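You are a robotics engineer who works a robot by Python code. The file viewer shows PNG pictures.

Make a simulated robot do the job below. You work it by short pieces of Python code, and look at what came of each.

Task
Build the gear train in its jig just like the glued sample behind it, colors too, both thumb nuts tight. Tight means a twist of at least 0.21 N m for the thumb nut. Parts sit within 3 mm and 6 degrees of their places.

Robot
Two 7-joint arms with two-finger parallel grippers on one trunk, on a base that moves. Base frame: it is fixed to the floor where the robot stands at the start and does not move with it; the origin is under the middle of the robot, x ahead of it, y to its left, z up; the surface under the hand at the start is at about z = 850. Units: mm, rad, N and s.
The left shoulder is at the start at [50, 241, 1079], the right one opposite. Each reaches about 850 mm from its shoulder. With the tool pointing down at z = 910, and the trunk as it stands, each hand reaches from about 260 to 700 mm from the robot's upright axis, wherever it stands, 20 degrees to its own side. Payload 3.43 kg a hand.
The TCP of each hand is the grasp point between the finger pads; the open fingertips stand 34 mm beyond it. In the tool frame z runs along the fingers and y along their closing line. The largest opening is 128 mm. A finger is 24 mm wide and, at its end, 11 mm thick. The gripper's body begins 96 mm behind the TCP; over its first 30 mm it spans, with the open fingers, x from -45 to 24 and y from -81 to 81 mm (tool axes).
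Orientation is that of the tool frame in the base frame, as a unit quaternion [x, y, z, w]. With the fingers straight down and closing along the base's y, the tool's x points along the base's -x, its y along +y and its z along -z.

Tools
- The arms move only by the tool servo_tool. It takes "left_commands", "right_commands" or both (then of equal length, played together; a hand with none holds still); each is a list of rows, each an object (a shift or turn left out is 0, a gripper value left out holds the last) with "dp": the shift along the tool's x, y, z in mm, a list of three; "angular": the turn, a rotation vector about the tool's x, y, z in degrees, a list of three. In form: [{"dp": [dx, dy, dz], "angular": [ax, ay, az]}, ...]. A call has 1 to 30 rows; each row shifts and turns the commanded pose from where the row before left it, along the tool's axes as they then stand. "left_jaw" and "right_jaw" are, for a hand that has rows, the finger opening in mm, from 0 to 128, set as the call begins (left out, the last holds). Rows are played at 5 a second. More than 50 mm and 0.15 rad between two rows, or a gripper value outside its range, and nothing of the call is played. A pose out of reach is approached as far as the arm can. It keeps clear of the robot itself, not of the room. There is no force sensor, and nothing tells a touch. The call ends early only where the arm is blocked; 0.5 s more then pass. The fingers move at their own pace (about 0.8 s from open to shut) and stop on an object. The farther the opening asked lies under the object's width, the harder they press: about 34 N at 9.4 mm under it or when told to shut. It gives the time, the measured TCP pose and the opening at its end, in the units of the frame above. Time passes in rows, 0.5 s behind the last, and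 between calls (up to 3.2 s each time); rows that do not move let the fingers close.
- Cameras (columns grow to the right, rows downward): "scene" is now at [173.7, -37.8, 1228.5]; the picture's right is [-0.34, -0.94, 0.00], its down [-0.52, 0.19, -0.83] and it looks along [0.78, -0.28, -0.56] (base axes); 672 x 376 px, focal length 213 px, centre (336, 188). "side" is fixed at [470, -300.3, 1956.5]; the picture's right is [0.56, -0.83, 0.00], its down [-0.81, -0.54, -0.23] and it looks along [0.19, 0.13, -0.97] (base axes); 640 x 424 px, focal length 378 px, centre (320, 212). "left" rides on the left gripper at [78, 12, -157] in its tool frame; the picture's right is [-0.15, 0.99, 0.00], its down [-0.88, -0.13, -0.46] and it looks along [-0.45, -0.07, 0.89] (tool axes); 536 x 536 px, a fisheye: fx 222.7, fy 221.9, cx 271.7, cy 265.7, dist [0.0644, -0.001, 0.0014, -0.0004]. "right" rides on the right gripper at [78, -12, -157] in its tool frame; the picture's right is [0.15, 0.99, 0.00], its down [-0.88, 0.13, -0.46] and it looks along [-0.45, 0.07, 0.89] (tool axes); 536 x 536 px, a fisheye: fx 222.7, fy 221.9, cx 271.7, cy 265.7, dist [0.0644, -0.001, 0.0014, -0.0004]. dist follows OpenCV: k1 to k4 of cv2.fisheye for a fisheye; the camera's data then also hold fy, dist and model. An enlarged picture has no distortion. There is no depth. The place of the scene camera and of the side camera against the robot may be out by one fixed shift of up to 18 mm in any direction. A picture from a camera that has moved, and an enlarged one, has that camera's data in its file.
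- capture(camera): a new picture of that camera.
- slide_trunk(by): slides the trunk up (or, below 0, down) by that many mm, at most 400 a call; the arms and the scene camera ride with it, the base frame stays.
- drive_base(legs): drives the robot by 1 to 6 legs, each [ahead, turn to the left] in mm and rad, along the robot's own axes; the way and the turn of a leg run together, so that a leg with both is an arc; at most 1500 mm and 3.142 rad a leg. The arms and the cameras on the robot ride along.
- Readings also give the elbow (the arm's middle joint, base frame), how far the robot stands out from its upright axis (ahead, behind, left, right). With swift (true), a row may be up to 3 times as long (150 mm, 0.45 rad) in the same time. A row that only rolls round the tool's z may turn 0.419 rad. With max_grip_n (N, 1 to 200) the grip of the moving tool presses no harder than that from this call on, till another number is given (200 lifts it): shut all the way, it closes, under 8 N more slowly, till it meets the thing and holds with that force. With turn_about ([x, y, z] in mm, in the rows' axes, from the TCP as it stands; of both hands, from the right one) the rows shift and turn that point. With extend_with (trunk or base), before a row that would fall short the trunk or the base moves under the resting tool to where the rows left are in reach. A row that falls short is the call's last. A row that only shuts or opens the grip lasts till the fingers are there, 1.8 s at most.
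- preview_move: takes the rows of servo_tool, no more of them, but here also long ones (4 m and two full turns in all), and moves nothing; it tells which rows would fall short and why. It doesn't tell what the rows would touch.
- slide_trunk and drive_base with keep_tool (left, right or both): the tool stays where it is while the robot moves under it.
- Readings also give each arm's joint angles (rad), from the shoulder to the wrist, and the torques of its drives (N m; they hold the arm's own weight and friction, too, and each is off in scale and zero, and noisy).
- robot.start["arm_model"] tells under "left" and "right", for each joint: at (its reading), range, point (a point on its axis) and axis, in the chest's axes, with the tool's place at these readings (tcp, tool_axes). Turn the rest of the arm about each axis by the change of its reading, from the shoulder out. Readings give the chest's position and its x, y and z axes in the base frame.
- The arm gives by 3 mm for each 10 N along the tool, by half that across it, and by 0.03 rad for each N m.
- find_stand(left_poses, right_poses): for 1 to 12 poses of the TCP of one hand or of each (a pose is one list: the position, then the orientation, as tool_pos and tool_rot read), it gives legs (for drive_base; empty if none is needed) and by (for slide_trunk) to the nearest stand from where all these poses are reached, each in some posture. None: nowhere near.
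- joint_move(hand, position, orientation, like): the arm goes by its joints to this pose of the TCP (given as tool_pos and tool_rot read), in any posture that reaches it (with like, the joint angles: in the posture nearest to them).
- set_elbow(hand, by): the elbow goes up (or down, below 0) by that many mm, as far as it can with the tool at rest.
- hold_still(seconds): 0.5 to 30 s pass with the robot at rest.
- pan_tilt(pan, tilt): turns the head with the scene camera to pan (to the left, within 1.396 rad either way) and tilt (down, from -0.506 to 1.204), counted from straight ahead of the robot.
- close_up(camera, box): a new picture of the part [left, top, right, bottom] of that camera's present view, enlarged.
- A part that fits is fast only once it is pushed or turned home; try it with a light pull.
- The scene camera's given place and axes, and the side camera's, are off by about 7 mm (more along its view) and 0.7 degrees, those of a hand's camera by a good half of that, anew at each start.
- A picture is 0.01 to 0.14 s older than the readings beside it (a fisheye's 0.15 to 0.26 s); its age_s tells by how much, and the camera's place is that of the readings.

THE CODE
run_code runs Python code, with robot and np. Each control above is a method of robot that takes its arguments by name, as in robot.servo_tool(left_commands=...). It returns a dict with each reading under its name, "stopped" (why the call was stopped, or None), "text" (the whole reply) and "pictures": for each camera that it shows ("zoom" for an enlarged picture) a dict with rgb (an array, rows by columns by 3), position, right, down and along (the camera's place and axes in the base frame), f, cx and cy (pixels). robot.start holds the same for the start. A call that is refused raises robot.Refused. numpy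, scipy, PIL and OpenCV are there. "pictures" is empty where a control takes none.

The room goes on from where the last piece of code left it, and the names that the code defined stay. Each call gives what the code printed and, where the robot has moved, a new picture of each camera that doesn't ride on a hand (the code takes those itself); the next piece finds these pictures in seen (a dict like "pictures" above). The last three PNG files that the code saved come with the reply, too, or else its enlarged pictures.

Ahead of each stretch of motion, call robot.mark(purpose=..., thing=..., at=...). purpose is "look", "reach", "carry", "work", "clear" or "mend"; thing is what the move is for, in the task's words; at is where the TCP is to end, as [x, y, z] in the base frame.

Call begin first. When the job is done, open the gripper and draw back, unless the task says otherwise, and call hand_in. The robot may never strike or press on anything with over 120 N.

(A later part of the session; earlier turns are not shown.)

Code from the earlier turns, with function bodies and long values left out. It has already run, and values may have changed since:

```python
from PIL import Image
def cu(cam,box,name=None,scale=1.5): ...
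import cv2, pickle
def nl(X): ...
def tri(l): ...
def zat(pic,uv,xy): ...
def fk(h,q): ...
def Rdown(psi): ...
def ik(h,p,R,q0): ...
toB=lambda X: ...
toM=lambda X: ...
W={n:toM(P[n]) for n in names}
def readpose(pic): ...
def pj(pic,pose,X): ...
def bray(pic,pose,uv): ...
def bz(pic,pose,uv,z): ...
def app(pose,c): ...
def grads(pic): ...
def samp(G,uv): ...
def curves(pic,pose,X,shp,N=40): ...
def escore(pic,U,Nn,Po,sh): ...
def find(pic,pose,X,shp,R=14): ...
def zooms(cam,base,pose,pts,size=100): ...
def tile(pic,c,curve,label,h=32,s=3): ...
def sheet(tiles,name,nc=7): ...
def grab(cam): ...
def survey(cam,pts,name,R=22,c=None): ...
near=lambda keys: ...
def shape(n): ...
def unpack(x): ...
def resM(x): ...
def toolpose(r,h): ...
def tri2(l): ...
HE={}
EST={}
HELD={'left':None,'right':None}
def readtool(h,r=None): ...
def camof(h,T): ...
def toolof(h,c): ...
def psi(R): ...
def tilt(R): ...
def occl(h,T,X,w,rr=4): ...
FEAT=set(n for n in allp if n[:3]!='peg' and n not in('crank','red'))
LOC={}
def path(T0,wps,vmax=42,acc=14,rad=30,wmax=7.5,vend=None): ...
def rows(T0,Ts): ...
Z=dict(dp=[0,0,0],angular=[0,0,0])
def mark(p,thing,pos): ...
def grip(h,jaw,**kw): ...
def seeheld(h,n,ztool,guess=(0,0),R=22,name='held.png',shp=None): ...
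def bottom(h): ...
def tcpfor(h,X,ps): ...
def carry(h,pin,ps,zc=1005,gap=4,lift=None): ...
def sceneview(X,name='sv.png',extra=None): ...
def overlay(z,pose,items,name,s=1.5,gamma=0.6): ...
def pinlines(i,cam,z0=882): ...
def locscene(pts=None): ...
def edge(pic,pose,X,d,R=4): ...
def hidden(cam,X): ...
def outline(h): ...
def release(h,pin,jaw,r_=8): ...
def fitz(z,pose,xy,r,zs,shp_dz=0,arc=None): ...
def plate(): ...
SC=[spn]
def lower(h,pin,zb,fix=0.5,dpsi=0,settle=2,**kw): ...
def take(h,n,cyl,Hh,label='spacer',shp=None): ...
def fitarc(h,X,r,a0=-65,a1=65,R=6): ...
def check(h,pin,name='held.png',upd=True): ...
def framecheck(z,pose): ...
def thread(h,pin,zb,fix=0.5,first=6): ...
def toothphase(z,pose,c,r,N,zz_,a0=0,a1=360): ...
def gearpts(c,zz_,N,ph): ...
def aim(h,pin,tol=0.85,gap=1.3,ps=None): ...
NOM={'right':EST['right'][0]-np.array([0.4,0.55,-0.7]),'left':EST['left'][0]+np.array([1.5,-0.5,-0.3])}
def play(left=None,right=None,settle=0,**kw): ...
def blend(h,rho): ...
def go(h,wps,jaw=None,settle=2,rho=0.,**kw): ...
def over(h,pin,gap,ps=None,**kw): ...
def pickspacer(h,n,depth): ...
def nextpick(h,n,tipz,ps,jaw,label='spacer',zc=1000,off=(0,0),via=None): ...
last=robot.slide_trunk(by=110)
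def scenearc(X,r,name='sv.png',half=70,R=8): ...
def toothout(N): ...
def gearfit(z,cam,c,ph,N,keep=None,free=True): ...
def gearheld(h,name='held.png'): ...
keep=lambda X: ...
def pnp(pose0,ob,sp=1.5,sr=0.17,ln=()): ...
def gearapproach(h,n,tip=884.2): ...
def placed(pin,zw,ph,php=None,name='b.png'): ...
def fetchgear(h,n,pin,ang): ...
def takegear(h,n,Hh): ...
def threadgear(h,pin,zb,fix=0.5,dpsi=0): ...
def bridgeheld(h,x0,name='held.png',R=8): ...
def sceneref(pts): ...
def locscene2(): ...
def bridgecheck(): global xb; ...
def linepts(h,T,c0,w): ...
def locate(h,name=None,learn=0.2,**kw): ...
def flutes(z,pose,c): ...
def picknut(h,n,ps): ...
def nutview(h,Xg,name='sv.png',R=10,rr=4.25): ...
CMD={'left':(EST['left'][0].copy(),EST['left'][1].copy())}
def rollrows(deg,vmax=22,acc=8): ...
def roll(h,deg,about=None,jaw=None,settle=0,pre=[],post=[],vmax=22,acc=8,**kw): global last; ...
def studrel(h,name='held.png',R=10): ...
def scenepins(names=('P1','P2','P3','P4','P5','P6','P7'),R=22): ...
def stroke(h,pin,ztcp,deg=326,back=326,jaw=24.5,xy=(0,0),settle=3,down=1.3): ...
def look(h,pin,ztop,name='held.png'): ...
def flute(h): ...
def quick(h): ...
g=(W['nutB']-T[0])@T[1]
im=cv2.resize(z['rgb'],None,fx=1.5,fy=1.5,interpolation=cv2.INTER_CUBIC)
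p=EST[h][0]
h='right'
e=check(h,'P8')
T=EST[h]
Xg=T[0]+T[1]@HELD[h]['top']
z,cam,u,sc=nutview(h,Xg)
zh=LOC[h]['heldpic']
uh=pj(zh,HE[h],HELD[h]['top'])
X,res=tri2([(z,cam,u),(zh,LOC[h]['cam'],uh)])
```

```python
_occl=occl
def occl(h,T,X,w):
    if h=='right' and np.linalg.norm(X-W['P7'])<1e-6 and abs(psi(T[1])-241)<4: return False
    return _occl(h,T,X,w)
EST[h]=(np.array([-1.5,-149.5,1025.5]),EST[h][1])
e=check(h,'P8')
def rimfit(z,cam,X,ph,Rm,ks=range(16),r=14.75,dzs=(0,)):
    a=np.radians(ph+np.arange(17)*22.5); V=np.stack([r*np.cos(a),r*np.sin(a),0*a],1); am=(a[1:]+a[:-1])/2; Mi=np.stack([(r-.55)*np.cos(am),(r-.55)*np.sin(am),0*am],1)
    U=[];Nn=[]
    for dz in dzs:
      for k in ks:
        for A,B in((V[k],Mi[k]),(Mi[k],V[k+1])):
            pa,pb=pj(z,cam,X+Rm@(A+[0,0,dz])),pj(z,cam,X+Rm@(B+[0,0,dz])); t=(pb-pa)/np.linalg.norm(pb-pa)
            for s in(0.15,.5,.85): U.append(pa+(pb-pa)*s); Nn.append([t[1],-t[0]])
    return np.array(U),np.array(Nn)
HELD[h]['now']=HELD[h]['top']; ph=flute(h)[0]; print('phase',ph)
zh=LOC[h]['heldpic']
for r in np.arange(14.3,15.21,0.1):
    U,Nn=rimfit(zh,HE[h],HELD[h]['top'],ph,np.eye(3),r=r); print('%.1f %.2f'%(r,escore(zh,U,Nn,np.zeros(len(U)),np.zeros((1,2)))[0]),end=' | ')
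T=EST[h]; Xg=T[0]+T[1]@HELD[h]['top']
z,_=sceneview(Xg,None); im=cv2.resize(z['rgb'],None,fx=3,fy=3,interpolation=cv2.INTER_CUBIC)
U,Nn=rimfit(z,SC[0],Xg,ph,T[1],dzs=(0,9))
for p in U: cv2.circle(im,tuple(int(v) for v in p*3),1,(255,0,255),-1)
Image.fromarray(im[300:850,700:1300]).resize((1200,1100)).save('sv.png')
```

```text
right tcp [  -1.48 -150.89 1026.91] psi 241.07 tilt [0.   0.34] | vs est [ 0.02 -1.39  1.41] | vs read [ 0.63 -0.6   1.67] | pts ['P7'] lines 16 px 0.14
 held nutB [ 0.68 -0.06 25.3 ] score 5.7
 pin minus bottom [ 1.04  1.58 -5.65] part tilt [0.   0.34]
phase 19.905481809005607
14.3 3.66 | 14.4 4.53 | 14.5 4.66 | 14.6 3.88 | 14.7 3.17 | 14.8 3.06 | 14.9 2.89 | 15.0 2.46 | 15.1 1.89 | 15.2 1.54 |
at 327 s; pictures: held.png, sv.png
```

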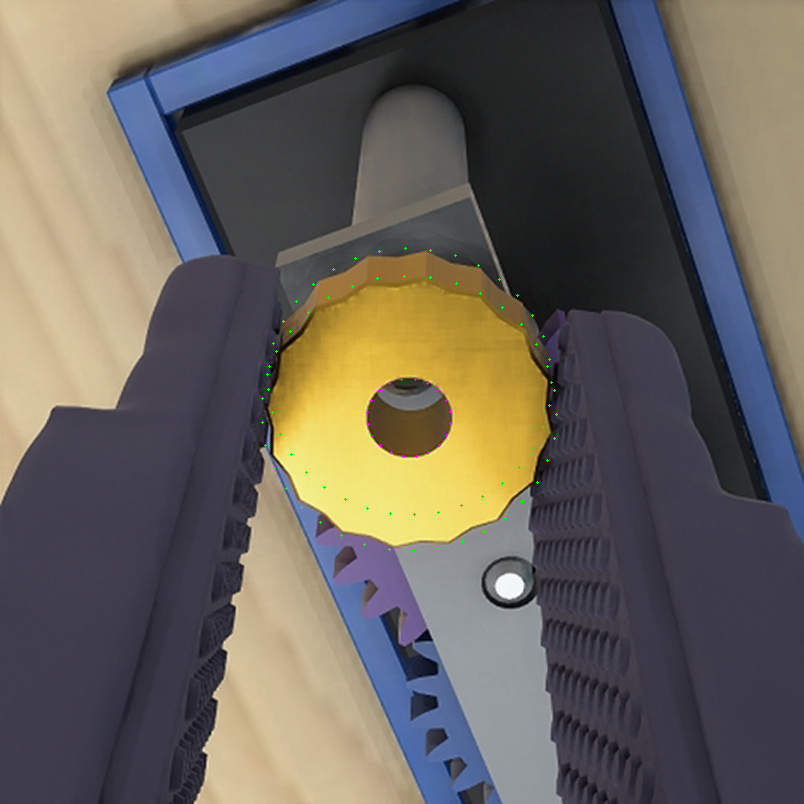

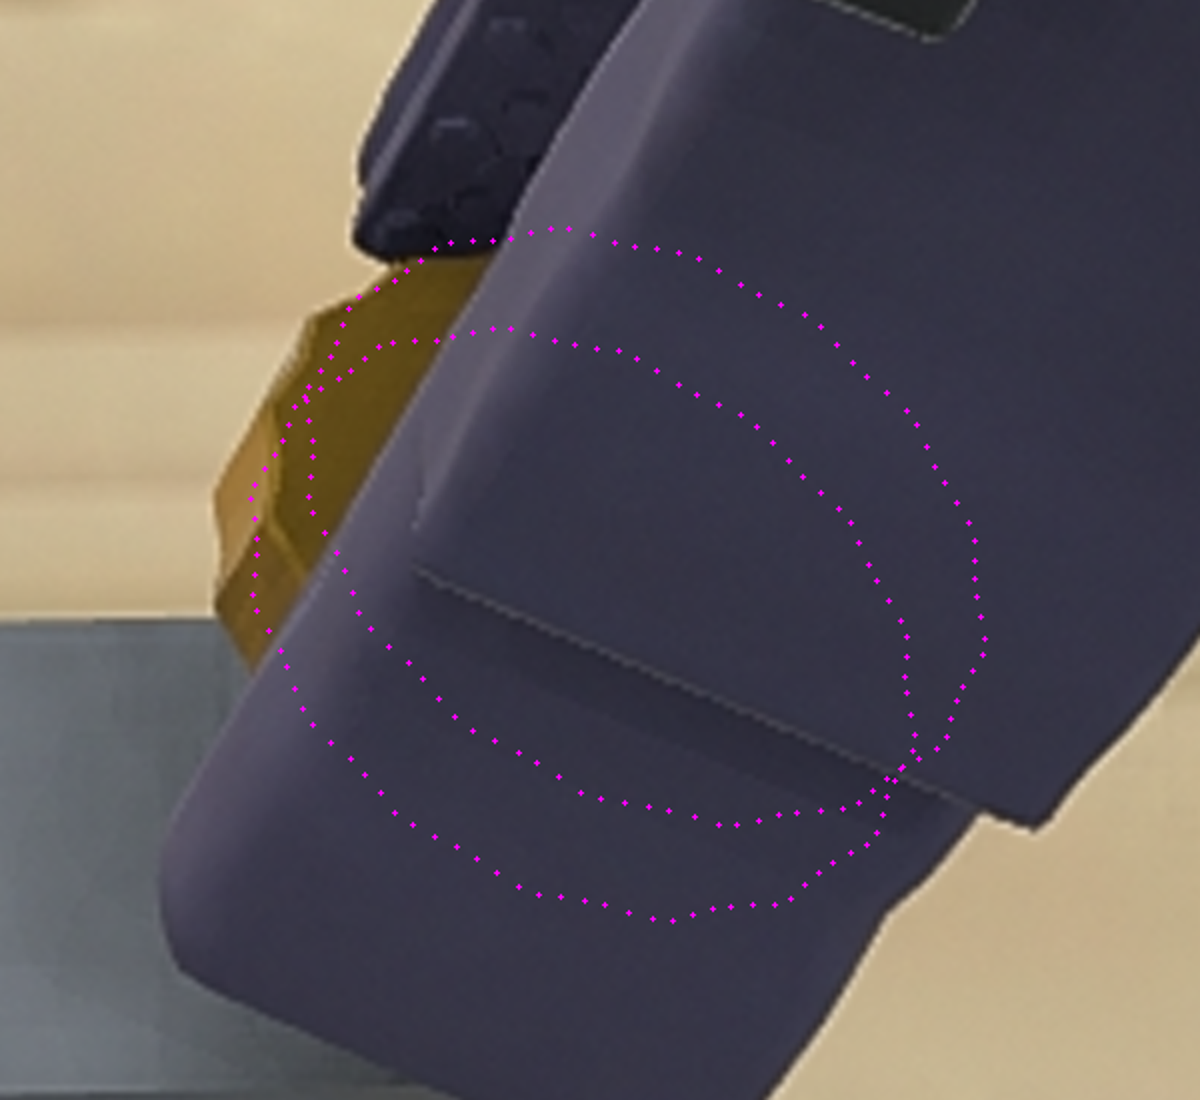

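```python
zA,_=sceneview(W['P0'],None); best=[]
for r in np.arange(14.2,15.3,0.05):
    b=(0,)
    for p_ in np.arange(0,22.5,1.5):
        U,Nn=rimfit(zA,SC[0],np.r_[W['P0'][:2],981],p_,np.eye(3),r=r); g=np.arange(-2,2.1,.5); sh=np.stack(np.meshgrid(g,g),-1).reshape(-1,2); s=escore(zA,U,Nn,np.zeros(len(U)),sh)
        if s.max()>b[0]: b=(s.max(),r,p_,sh[s.argmax()])
    best.append(b)
print(sorted(best,key=lambda b:-b[0])[:3])
uh=pj(zh,HE[h],HELD[h]['top']); out=[]
for zt in np.arange(24,31,0.25):
    X=bz(zh,HE[h],uh,zt); r=14.46*(zt+157)/(25.3+157); Xg=T[0]+T[1]@X
    U,Nn=rimfit(z,SC[0],Xg,ph,T[1],r=r,ks=range(16),dzs=(0,)); U2,N2=rimfit(z,SC[0],Xg,ph,T[1],r=r,dzs=(9,))
    # visible part only: left of the near finger
    vis=lambda U: (U[:,0]*6-1400<(500-(U[:,1]*6-600-240)*0.56)-12)&(U[:,1]*6-600>275)
    m=vis(U); m2=vis(U2)&(U2[:,1]*6-600>490); U=np.r_[U[m],U2[m2]]; Nn=np.r_[Nn[m],N2[m2]]
    g=np.arange(-4,4.1,.25); sh=np.stack(np.meshgrid(g,g),-1).reshape(-1,2); s=escore(z,U,Nn,np.zeros(len(U)),sh)
    print('%.2f r %.2f n %d score %.2f shift'%(zt,r,len(U),s.max()),sh[s.argmax()],Xg)
Image.fromarray(zA['rgb']).save('sv.png')
```

```text
[(np.float64(4.33493477194887), np.float64(14.650000000000006), np.float64(15.0), array([0., 0.])), (np.float64(4.3243482398689395), np.float64(14.600000000000005), np.float64(15.0), array([ 0.5, -0.5])), (np.float64(4.32371815431429), np.float64(14.700000000000006), np.float64(15.0), array([0., 0.]))]
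24.00 r 14.36 n 21 score 1.77 shift [-1.25 -3.25] [  -2.   -151.93 1002.91]
24.25 r 14.38 n 23 score 1.65 shift [-0.5 -3.5] [  -1.96 -151.83 1002.66]
24.50 r 14.40 n 23 score 1.68 shift [-4. -4.] [  -1.92 -151.74 1002.41]
24.75 r 14.42 n 23 score 1.85 shift [-4. -4.] [  -1.88 -151.64 1002.16]
25.00 r 14.44 n 23 score 1.93 shift [-4.   -0.75] [  -1.84 -151.55 1001.91]
25.25 r 14.46 n 24 score 2.19 shift [-4.  -0.5] [  -1.81 -151.45 1001.66]
25.50 r 14.48 n 24 score 2.49 shift [-4.   -0.25] [  -1.77 -151.36 1001.41]
25.75 r 14.50 n 25 score 2.91 shift [-4.  0.] [  -1.73 -151.26 1001.16]
26.00 r 14.52 n 27 score 3.55 shift [-4.    0.25] [  -1.69 -151.17 1000.91]
26.25 r 14.54 n 27 score 4.19 shift [-4.    0.25] [  -1.65 -151.07 1000.66]
26.50 r 14.56 n 27 score 4.35 shift [-3.75  0.  ] [  -1.61 -150.98 1000.41]
26.75 r 14.58 n 28 score 4.38 shift [-3.   -0.25] [  -1.58 -150.88 1000.16]
27.00 r 14.59 n 28 score 4.38 shift [-2.5 -0.5] [  -1.54 -150.79  999.91]
27.25 r 14.61 n 28 score 4.37 shift [-1.75 -0.75] [  -1.5  -150.69  999.66]
27.50 r 14.63 n 28 score 4.37 shift [-1.   -1.25] [  -1.46 -150.6   999.41]
27.75 r 14.65 n 30 score 4.21 shift [-0.25 -1.5 ] [  -1.42 -150.5   999.16]
28.00 r 14.67 n 31 score 4.16 shift [ 0.25 -1.75] [  -1.39 -150.41  998.91]
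28.25 r 14.69 n 31 score 4.15 shift [ 1. -2.] [  -1.35 -150.31  998.66]
28.50 r 14.71 n 32 score 4.14 shift [ 1.75 -2.5 ] [  -1.31 -150.22  998.42]
28.75 r 14.73 n 32 score 4.13 shift [ 2.5  -2.75] [  -1.27 -150.12  998.17]
29.00 r 14.75 n 33 score 4.02 shift [ 3.25 -3.  ] [  -1.23 -150.03  997.92]
29.25 r 14.77 n 35 score 3.95 shift [ 3.75 -3.25] [  -1.2  -149.93  997.67]
29.50 r 14.79 n 37 score 3.81 shift [ 4. -3.] [  -1.16 -149.84  997.42]
29.75 r 14.81 n 37 score 3.55 shift [ 4. -3.] [  -1.12 -149.74  997.17]
30.00 r 14.83 n 39 score 3.10 shift [ 4.   -2.75] [  -1.08 -149.65  996.92]
30.25 r 14.85 n 39 score 2.70 shift [ 4.  -2.5] [  -1.04 -149.55  996.67]
30.50 r 14.87 n 40 score 2.43 shift [ 4.   -1.75] [  -1.01 -149.46  996.42]
30.75 r 14.89 n 42 score 2.20 shift [ 4.   -1.25] [  -0.97 -149.36  996.17]
at 327 s; pictures: sv.png
```

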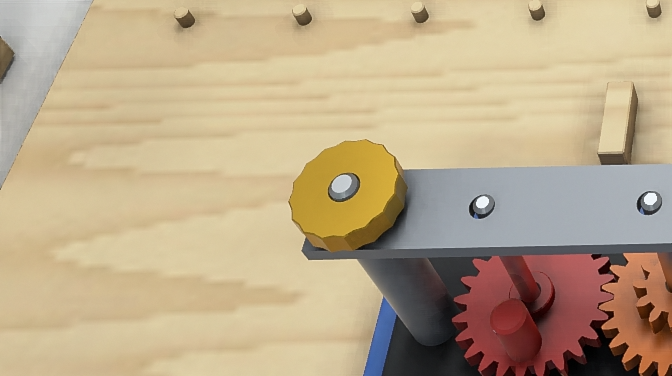

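```python
h='right'; HELD[h]['top']=bz(zh,HE[h],uh,27.5); print(HELD[h]['top'])
mark('carry','thumb nut',tcpfor(h,W['P8']+[0,0,1.2],241))
over(h,'P8',1.2)
e=check(h,'P8'); print(last[h+'_joint torques'])
```

```text
[-0.12  0.05 27.5 ]
 right 4 rows: read [  -0.2  -151.04 1024.34] off [ 0.57 -0.9  -0.32] psi 241.0 w 28.7 t 328.3
right tcp [  -1.27 -151.39 1025.97] psi 241.02 tilt [0.01 0.2 ] | vs est [-0.5  -1.24  1.31] | vs read [-1.07 -0.35  1.63] | pts ['P7'] lines 17 px 0.13
 held nutB [-0.19  0.05 27.5 ] score 5.1
 pin minus bottom [ 0.49  1.34 -2.51] part tilt [0.01 0.2 ]
[8.48, -0.57, 6.06, -1.94, -0.02, 0.19, 0.0]
at 328 s; pictures: scene, side, held.png
```

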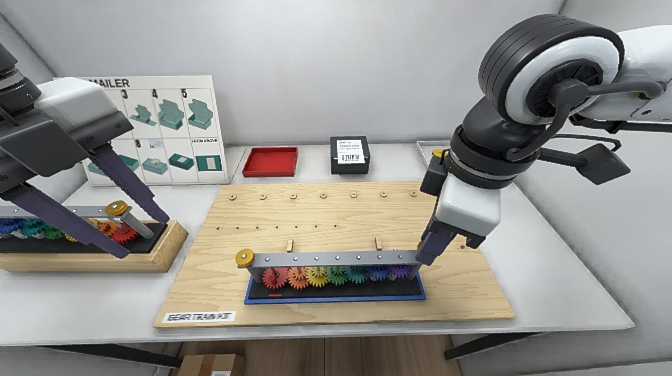

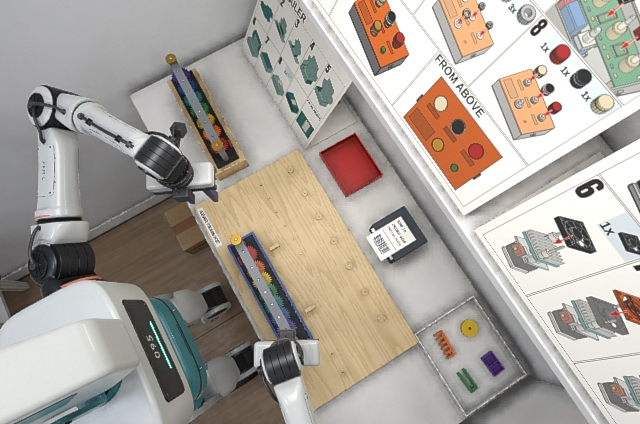

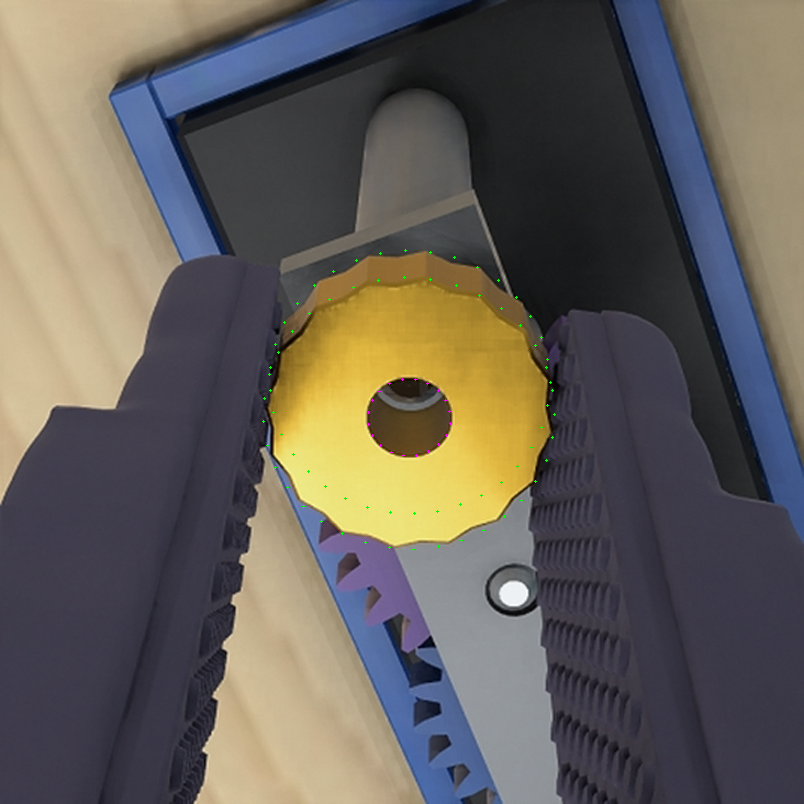

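```python
over(h,'P8',0.8)
e=check(h,'P8'); print(last[h+'_joint torques'])
```

```text
right 4 rows: read [  -0.17 -149.7  1023.94] off [ 0.6   0.35 -0.32] psi 241.0 w 28.7 t 329.2
right tcp [  -1.21 -149.94 1024.35] psi 241.03 tilt [-0.01  0.2 ] | vs est [-0.43  0.1   0.09] | vs read [-1.04 -0.24  0.41] | pts ['P7'] lines 17 px 0.12
 held nutB [-0.21  0.05 27.5 ] score 5.0
 pin minus bottom [ 0.45 -0.11 -0.89] part tilt [-0.01  0.2 ]
[8.42, 0.11, 6.14, -1.8, -0.01, 0.2, -0.04]
at 329 s; pictures: scene, side, held.png
```

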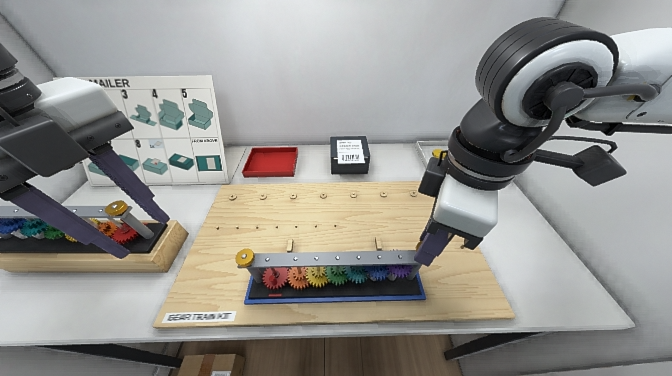

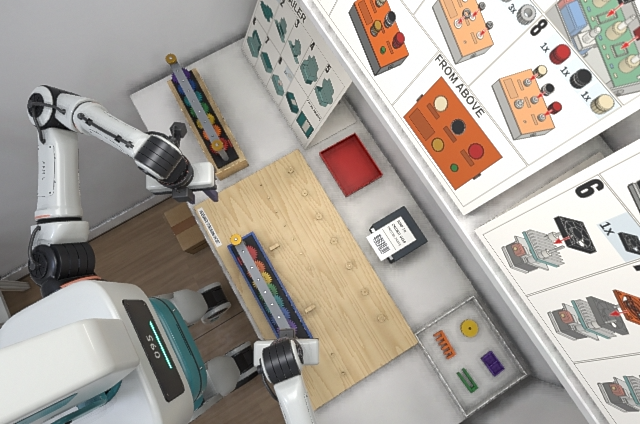

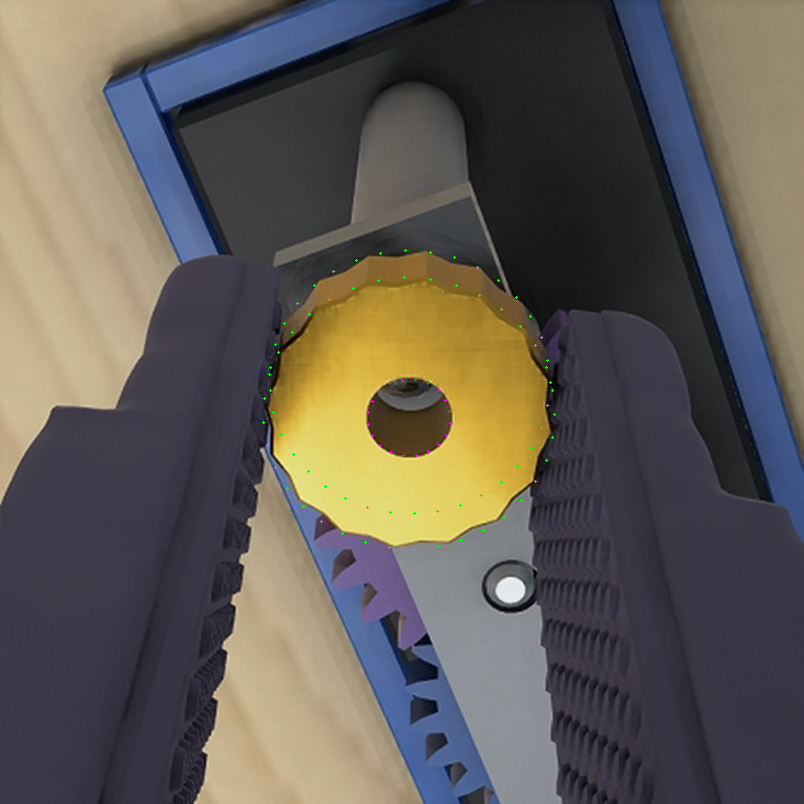

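```python
mark('carry','thumb nut',tcpfor(h,np.r_[W['P8'][:2],972.9],241))
lower(h,'P8',978.0,fix=0.5,vmax=3,acc=3,settle=0)
lag=readtool(h)[0][2]-EST[h][0][2]; print('lag',lag,last[h+'_joint torques'])
if lag<2.5:
    lower(h,'P8',970.3,fix=0,vmax=4,acc=4,settle=2)
CMD[h]=(EST[h][0].copy(),EST[h][1].copy()); print(last[h+'_joint torques'])
e=check(h,'P8'); HELD[h]['now']=HELD[h]['top']; print(studrel(h))
print(robot.preview_move(right_commands=[{'angular':[0,0,float(a)]} for a in rollrows(326,23.5,9)])['text'])
```

```text
right 3 rows: read [  -0.48 -149.52 1017.34] off [ 0.51  0.48 -1.16] psi 241.1 w 28.7 t 330.2
lag -1.1584501020192874 [8.52, -0.05, 6.23, -1.63, -0.14, 0.1, 0.03]
 right 5 rows: read [   0.06 -149.48 1011.84] off [1.04 0.51 1.04] psi 241.0 w 28.7 t 331.3
[7.28, -1.11, 5.23, -1.39, -0.03, -0.81, -0.02]
right tcp [  -0.74 -150.09 1013.03] psi 241.10 tilt [0.05 0.13] | vs est [ 0.25 -0.09  2.23] | vs read [-0.79 -0.61  1.19] | pts ['P7'] lines 16 px 0.34
 held nutB [-0.18  0.05 27.5 ] score 5.6
 pin minus bottom [-0.07  0.09 10.43] part tilt [0.05 0.13]
(np.float64(8.5151407298518), np.float64(2.7999999999999794))
every row is in reach
at 331 s; pictures: scene, side, held.png
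```

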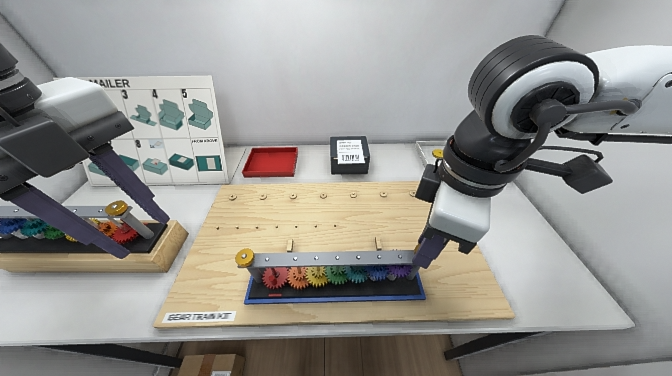

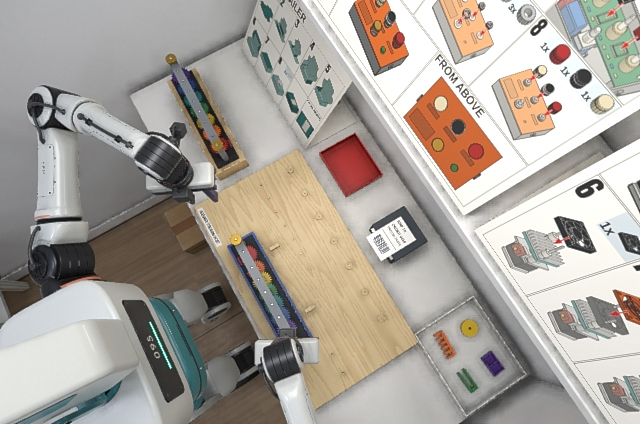

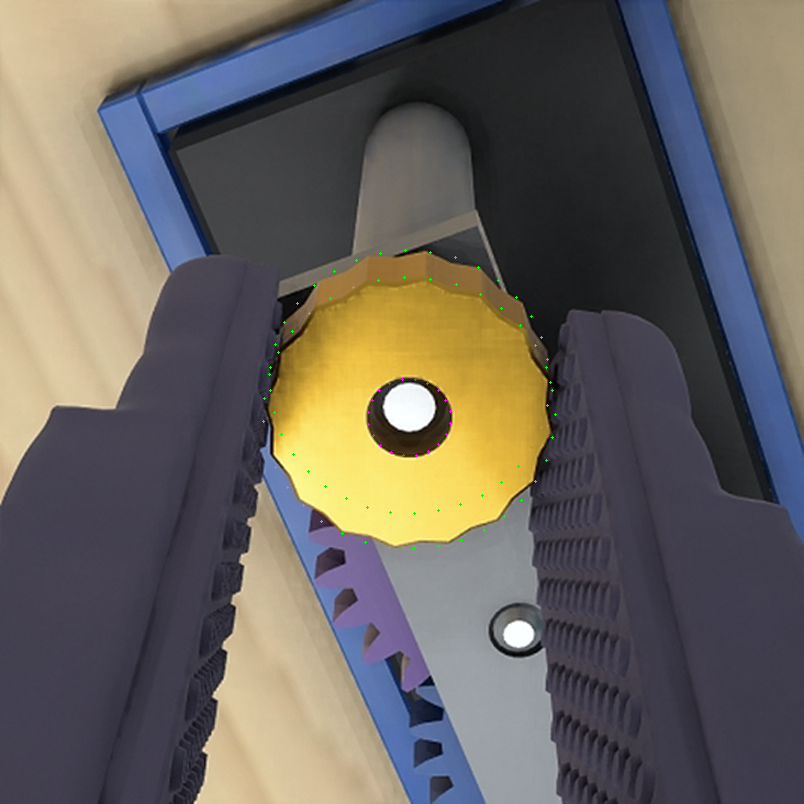

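```python
mark('work','thumb nut',CMD[h][0]+[0,0,1])
roll(h,326,about=(-0.18,0.05),settle=3,vmax=23.5,acc=9)
dz=look(h,'P8',984.6); print(flute(h))
```

```text
right 19 rows read [  -0.52 -149.43 1010.04] off [ 0.35  0.56 -0.76] psi 275.23 cmd 275.03 w 28.5 j7 2.747 tq [7.52, -1.61, 5.06, -3.47, -0.3, -0.51, 0.0] t 335.2 None
right tcp [  -0.82 -149.37 1010.76] psi 275.20 tilt [-0.11 -0.02] | vs est [-0.06  0.41  0.32] | vs read [-0.29  0.05  0.72] | pts ['P7'] lines 11 px 0.07
 held nutB [ 0.32 -0.06 26.16] score 4.4
 nut in tool by model [ 0.4  -0.07 26.16]  stud tip below nut top 1.85 (score 6.5) -> bottom 971.81
(np.float64(20.06804612826223), np.float64(2.7935122099415968), np.float64(1.9990455128875961))
at 335 s; pictures: scene, side, held.png
```

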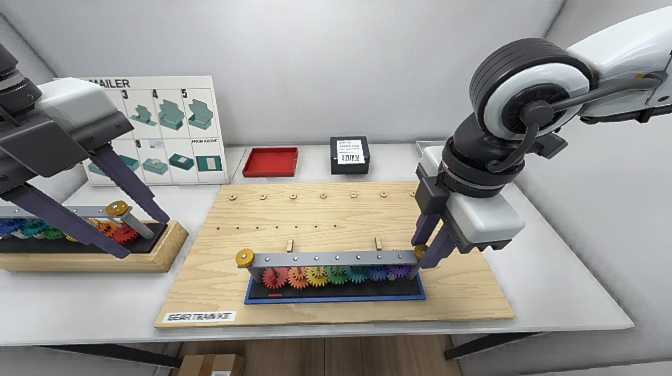

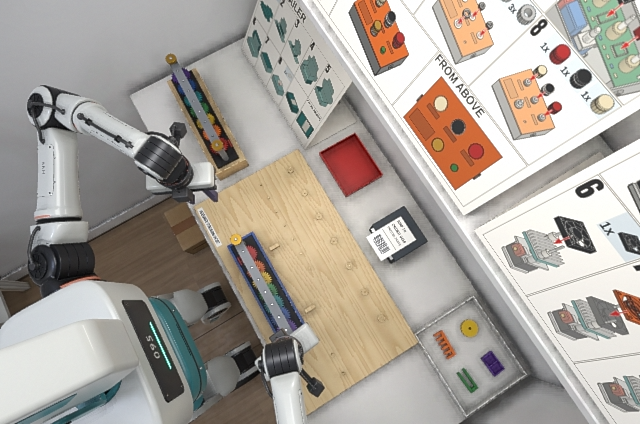

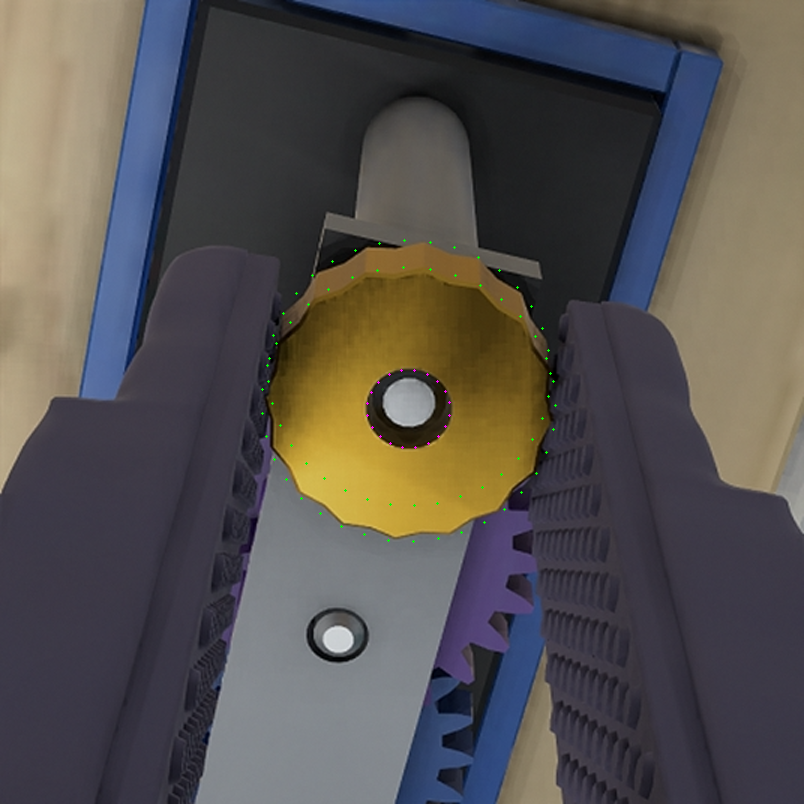

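```python
stroke(h,'P8',1009.8,xy=(-0.2,-0.2),settle=0)
assert abs(last[h+'_joint torques'][6])<0.15
stroke(h,'P8',1008.6,xy=(-0.2,-0.2))
dz=look(h,'P8',982.5); print(flute(h))
```

```text
right 18 rows read [  -2.27 -147.38 1006.94] off [-1.32  2.6  -2.86] psi 241.54 cmd 241.03 w 37.5 j7 -2.817 tq [8.18, -0.34, 5.78, -1.95, -0.15, 0.22, -0.04] t 339.7 None
 right 19 rows read [  -1.36 -148.61 1006.54] off [-0.4   1.37 -1.96] psi 275.23 cmd 275.03 w 28.8 j7 2.763 tq [9.81, 0.19, 6.58, -3.3, 0.02, 0.44, -0.04] t 344.8 None
 right 18 rows read [  -0.4  -147.82 1007.44] off [ 0.55  2.16 -1.16] psi 241.29 cmd 241.03 w 37.9 j7 -2.813 tq [8.31, -0.79, 5.93, -1.47, -0.09, 0.11, 0.04] t 349.8 None
 right 22 rows read [  -1.55 -149.36 1005.04] off [-0.59  0.62 -2.26] psi 275.07 cmd 275.03 w 29.1 j7 2.77 tq [8.28, -1.5, 5.74, -3.23, -0.22, -0.39, 0.02] t 354.8 None
right tcp [  -0.7  -149.29 1005.52] psi 275.15 tilt [-0.22 -0.2 ] | vs est [0.05 0.49 0.07] | vs read [0.85 0.08 0.47] | pts ['P7'] lines 11 px 0.04
 held nutB [ 0.4  -0.08 23.02] score 4.4
 nut in tool by model [ 0.41  0.   23.02]  stud tip below nut top -0.45 (score 5.9) -> bottom 969.51
(np.float64(11.93569360110937), np.float64(2.8944346156066034), np.float64(2.1626026543352173))
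at 355 s; pictures: scene, side, held.png
```

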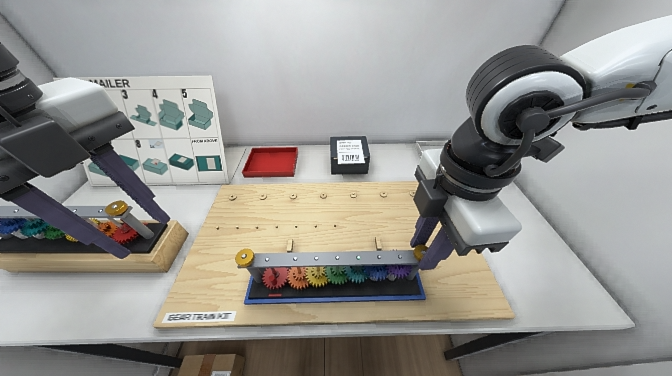

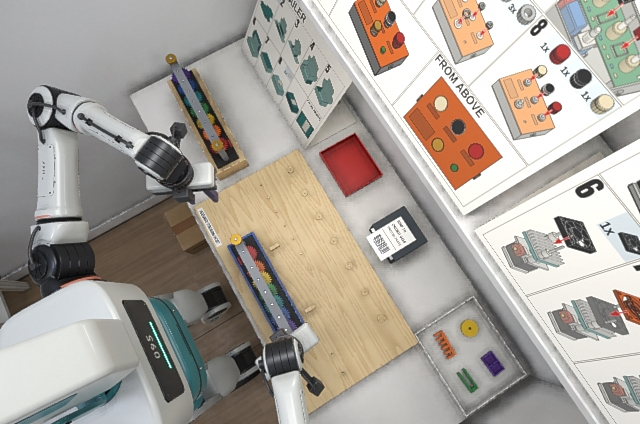

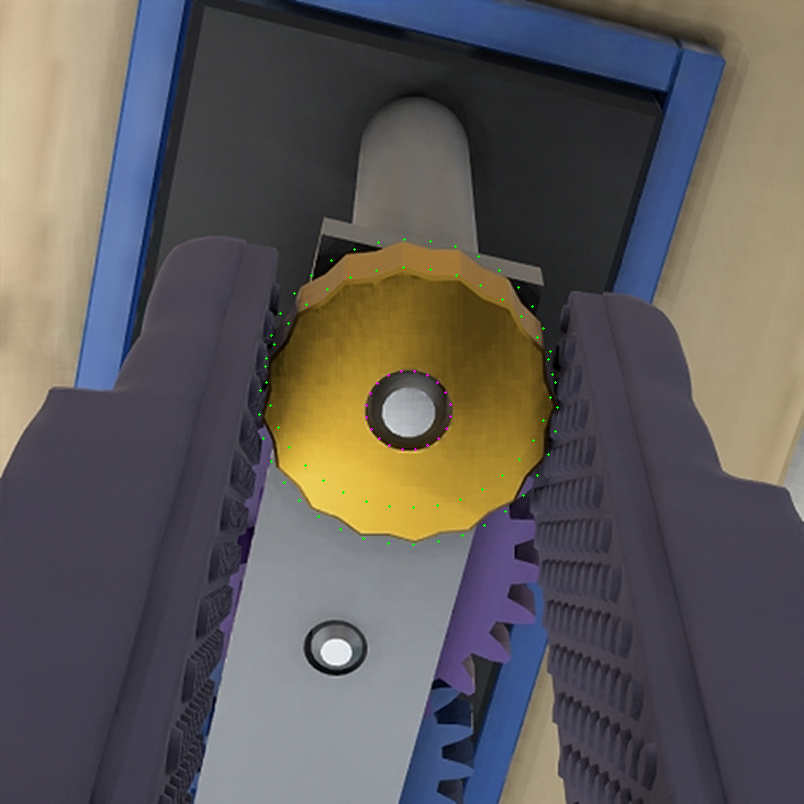

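```python
stroke(h,'P8',1009.2,xy=(-0.1,-0.9))
dz=look(h,'P8',981.4); print(flute(h))
assert abs(last[h+'_joint torques'][6])<0.15 and dz>-1.8
stroke(h,'P8',1008.6,xy=(-0.1,-0.9),deg=125,back=247.5,down=0.6)
dz=look(h,'P8',981.0); print(flute(h))
```

```text
right 18 rows read [   1.45 -148.93 1007.94] off [ 2.31  1.75 -1.26] psi 241.07 cmd 241.03 w 37.7 j7 -2.813 tq [8.99, -0.84, 5.87, -1.51, -0.02, 0.2, 0.04] t 359.5 None
 right 22 rows read [   0.41 -147.66 1006.24] off [ 1.26  3.02 -1.66] psi 275.23 cmd 275.03 w 29.1 j7 2.777 tq [8.26, -0.71, 5.55, -3.59, -0.64, 0.14, -0.06] t 364.4 None
right tcp [  -0.91 -148.56 1006.53] psi 275.24 tilt [-0.01  0.17] | vs est [-0.15  1.22 -0.11] | vs read [-1.31 -0.9   0.29] | pts ['P7'] lines 11 px 0.06
 held nutB [ 1.14 -0.09 25.13] score 4.6
 nut in tool by model [ 1.3  -0.03 25.13]  stud tip below nut top -1.45 (score 5.2) -> bottom 968.51
(np.float64(0.340079719021066), np.float64(2.599425208329918), np.float64(2.0566549360384645))
 right 14 rows read [   0.01 -149.39 1004.64] off [ 0.87  1.29 -3.96] psi 162.73 cmd 162.53 w 38.1 j7 -1.456 tq [8.13, -0.04, 5.73, -1.47, -0.09, 0.22, 0.02] t 368.1 None
 right 13 rows read [  -1.24 -149.55 1005.24] off [-0.39  1.13 -2.76] psi 37.49 cmd 37.53 w 28.9 j7 0.7 tq [8.89, -1.1, 7.12, -2.47, 0.03, -0.54, 0.0] t 371.2 None
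right tcp [  -1.16 -150.24 1005.36] psi 37.57 tilt [-0.39  0.  ] | vs est [-0.41 -0.46 -0.28] | vs read [ 0.08 -0.7   0.12] | pts ['P7', 'P6', 'P5', 'P4'] lines 7 px 0.16
 held nutB [ 0.78 -0.09 24.36] score 3.4
 nut in tool by model [ 0.74 -0.02 24.36]  stud tip below nut top -1.90 (score 4.6) -> bottom 968.06
(np.float64(21.996319561380215), np.float64(2.2857422170636217), np.float64(1.6239916504376306))
at 371 s; pictures: scene, side, held.png
```

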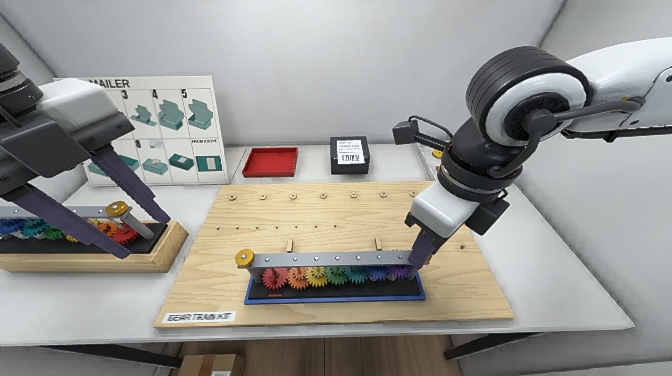

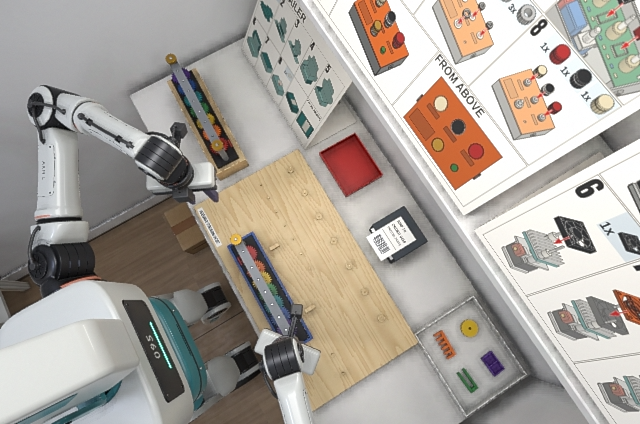

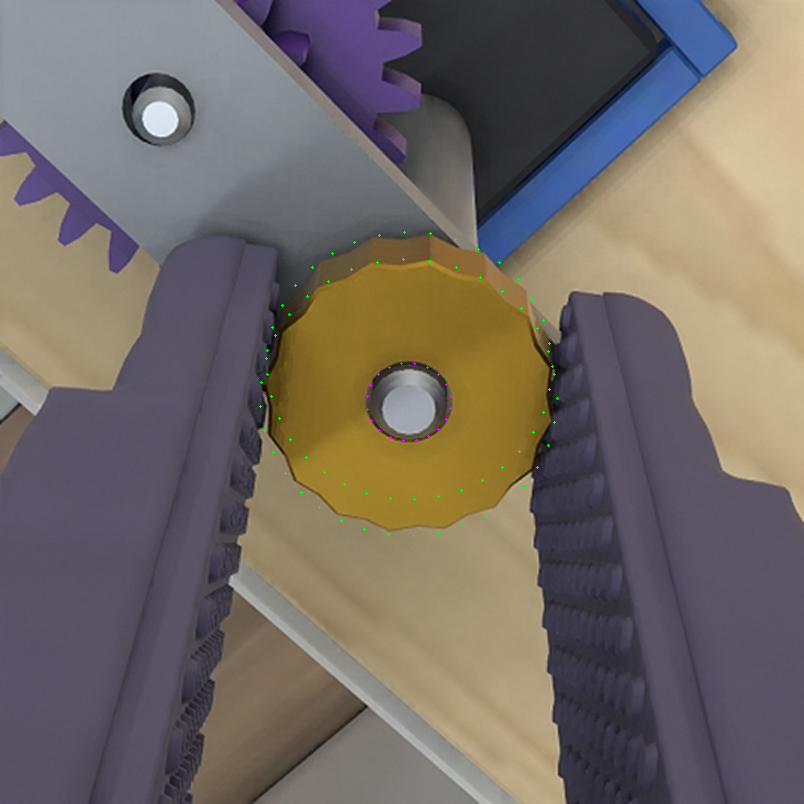

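```python
mark('work','thumb nut',CMD[h][0]-[0,0,2.5])
roll(h,20,jaw=0,pre=[Z],settle=2,vmax=10,acc=10); quick(h)
for k in range(5):
    tq=last[h+'_joint torques'][6]
    if abs(tq)>0.29: break
    roll(h,12 if abs(tq)<0.18 else 7,settle=2,vmax=6,acc=6); quick(h)
```

```text
right 5 rows read [  -1.28 -149.23 1005.14] off [-0.42  1.45 -2.86] psi 17.64 cmd 17.53 w 28.7 j7 1.042 tq [9.25, -1.06, 7.04, -3.18, -0.34, -0.47, 0.06] t 372.6 None
 held nutB [ 0.8  -0.1  24.36] score 4.3
  flute 21.9 stud -2.10
 right 4 rows read [  -1.46 -149.1  1005.14] off [-0.6   1.58 -2.86] psi 5.98 cmd 5.53 w 28.7 j7 1.244 tq [8.77, -1.68, 6.37, -3.23, -0.37, -0.6, 0.15] t 373.5 None
 held nutB [ 0.77 -0.07 24.36] score 4.7
  flute 21.5 stud -2.10
 right 4 rows read [  -0.57 -149.78 1004.84] off [ 0.28  0.9  -3.16] psi 353.75 cmd 353.53 w 28.5 j7 1.445 tq [9.1, -1.71, 6.98, -2.75, 0.19, -0.53, 0.23] t 374.4 None
 held nutB [-0.75 -0.07 24.36] score 5.2
  flute 13.2 stud -2.10
 right 4 rows read [  -1.16 -149.73 1004.94] off [-0.3   0.95 -3.06] psi 347.00 cmd 346.53 w 28.6 j7 1.566 tq [9.94, 0.35, 7.28, -2.76, -0.04, 0.12, 0.28] t 375.7 None
 held nutB [-0.12 -0.09 24.36] score 5.7
  flute 9.9 stud -2.10
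 right 4 rows read [  -1.07 -149.91 1005.24] off [-0.21  0.77 -2.76] psi 340.41 cmd 339.53 w 28.6 j7 1.676 tq [10.0, 0.37, 6.9, -3.71, 0.11, 0.19, 0.39] t 376.6 None
 held nutB [-0.09 -0.1  24.36] score 6.0
  flute 6.2 stud -2.10
at 377 s; pictures: scene, side, held.png
```

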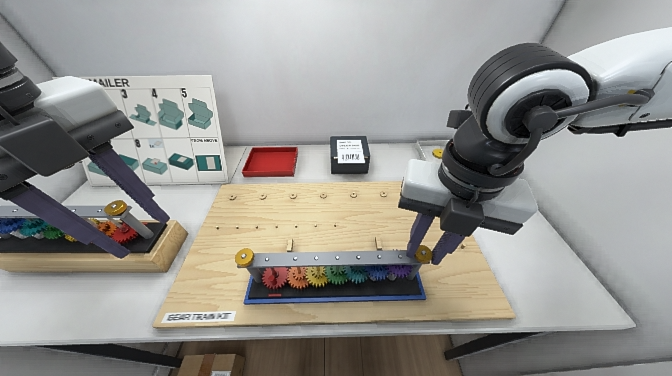

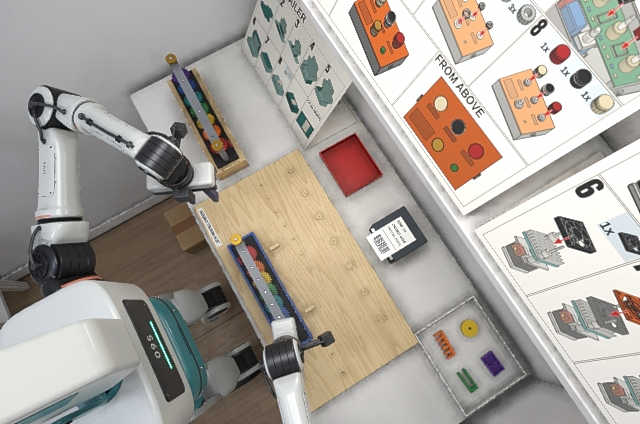

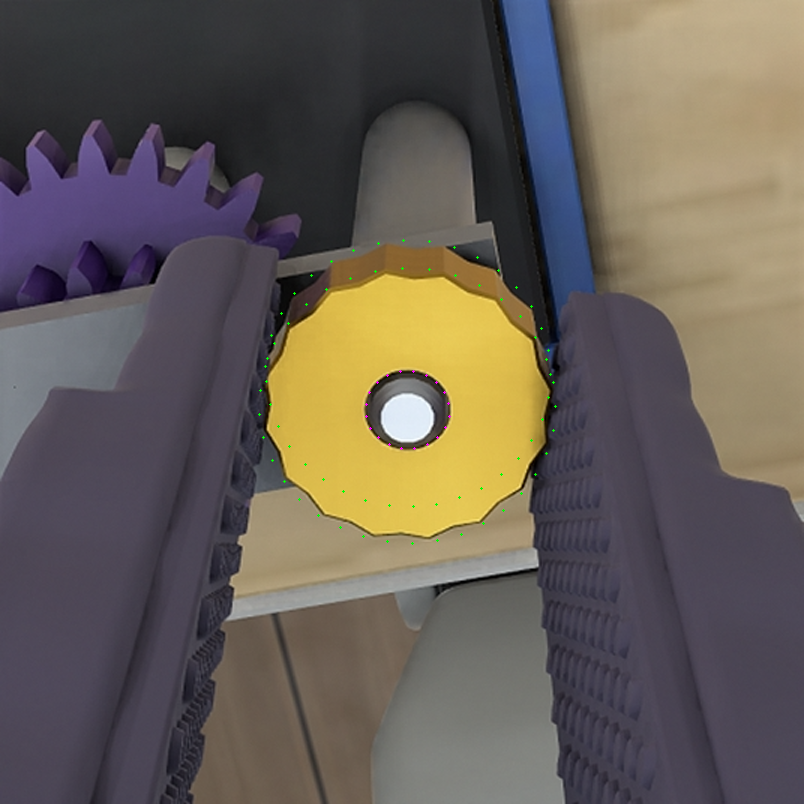

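```python
h='right'; EST[h]=(CMD[h][0].copy(),CMD[h][1].copy()); NOM[h]=CMD[h][0].copy()
p=CMD[h][0]; e=np.array([-10,-265,1100.])
play(right=path((p,Rdown(psi(CMD[h][1]))),[([p[0],p[1],1060],None),(e,None)],rad=30),preview=True)
mark('clear','thumb nut',e); grip(h,44); HELD[h]=None
go(h,[([p[0],p[1],1060],None),(e,None)],rad=30,settle=1)
print(last['right_joint torques'],last['left_joint torques'])
z1=cu('scene',[228,215,438,320],'c.png',2)
z2=cu('scene',[0,185,200,285],'s.png',2)
z3=cu('side',[150,30,350,370],'t.png',2)
```

```text
8 rows every row is in reach
 right 1 rows: read [  -1.69 -149.54 1006.94] off [-0.83  1.14 -1.06] psi 339.9 w 43.9 t 378.2
 right 9 rows: read [  -8.08 -262.53 1096.34] off [ 1.92  2.47 -3.66] psi 339.9 w 43.9 t 380.1
[6.75, -4.67, 5.46, -3.17, -0.04, 0.23, 0.04] [9.27, -2.56, 5.21, -2.52, -0.12, -0.03, 0.07]
at 380 s; pictures: scene, side, c.png, s.png, t.png
```

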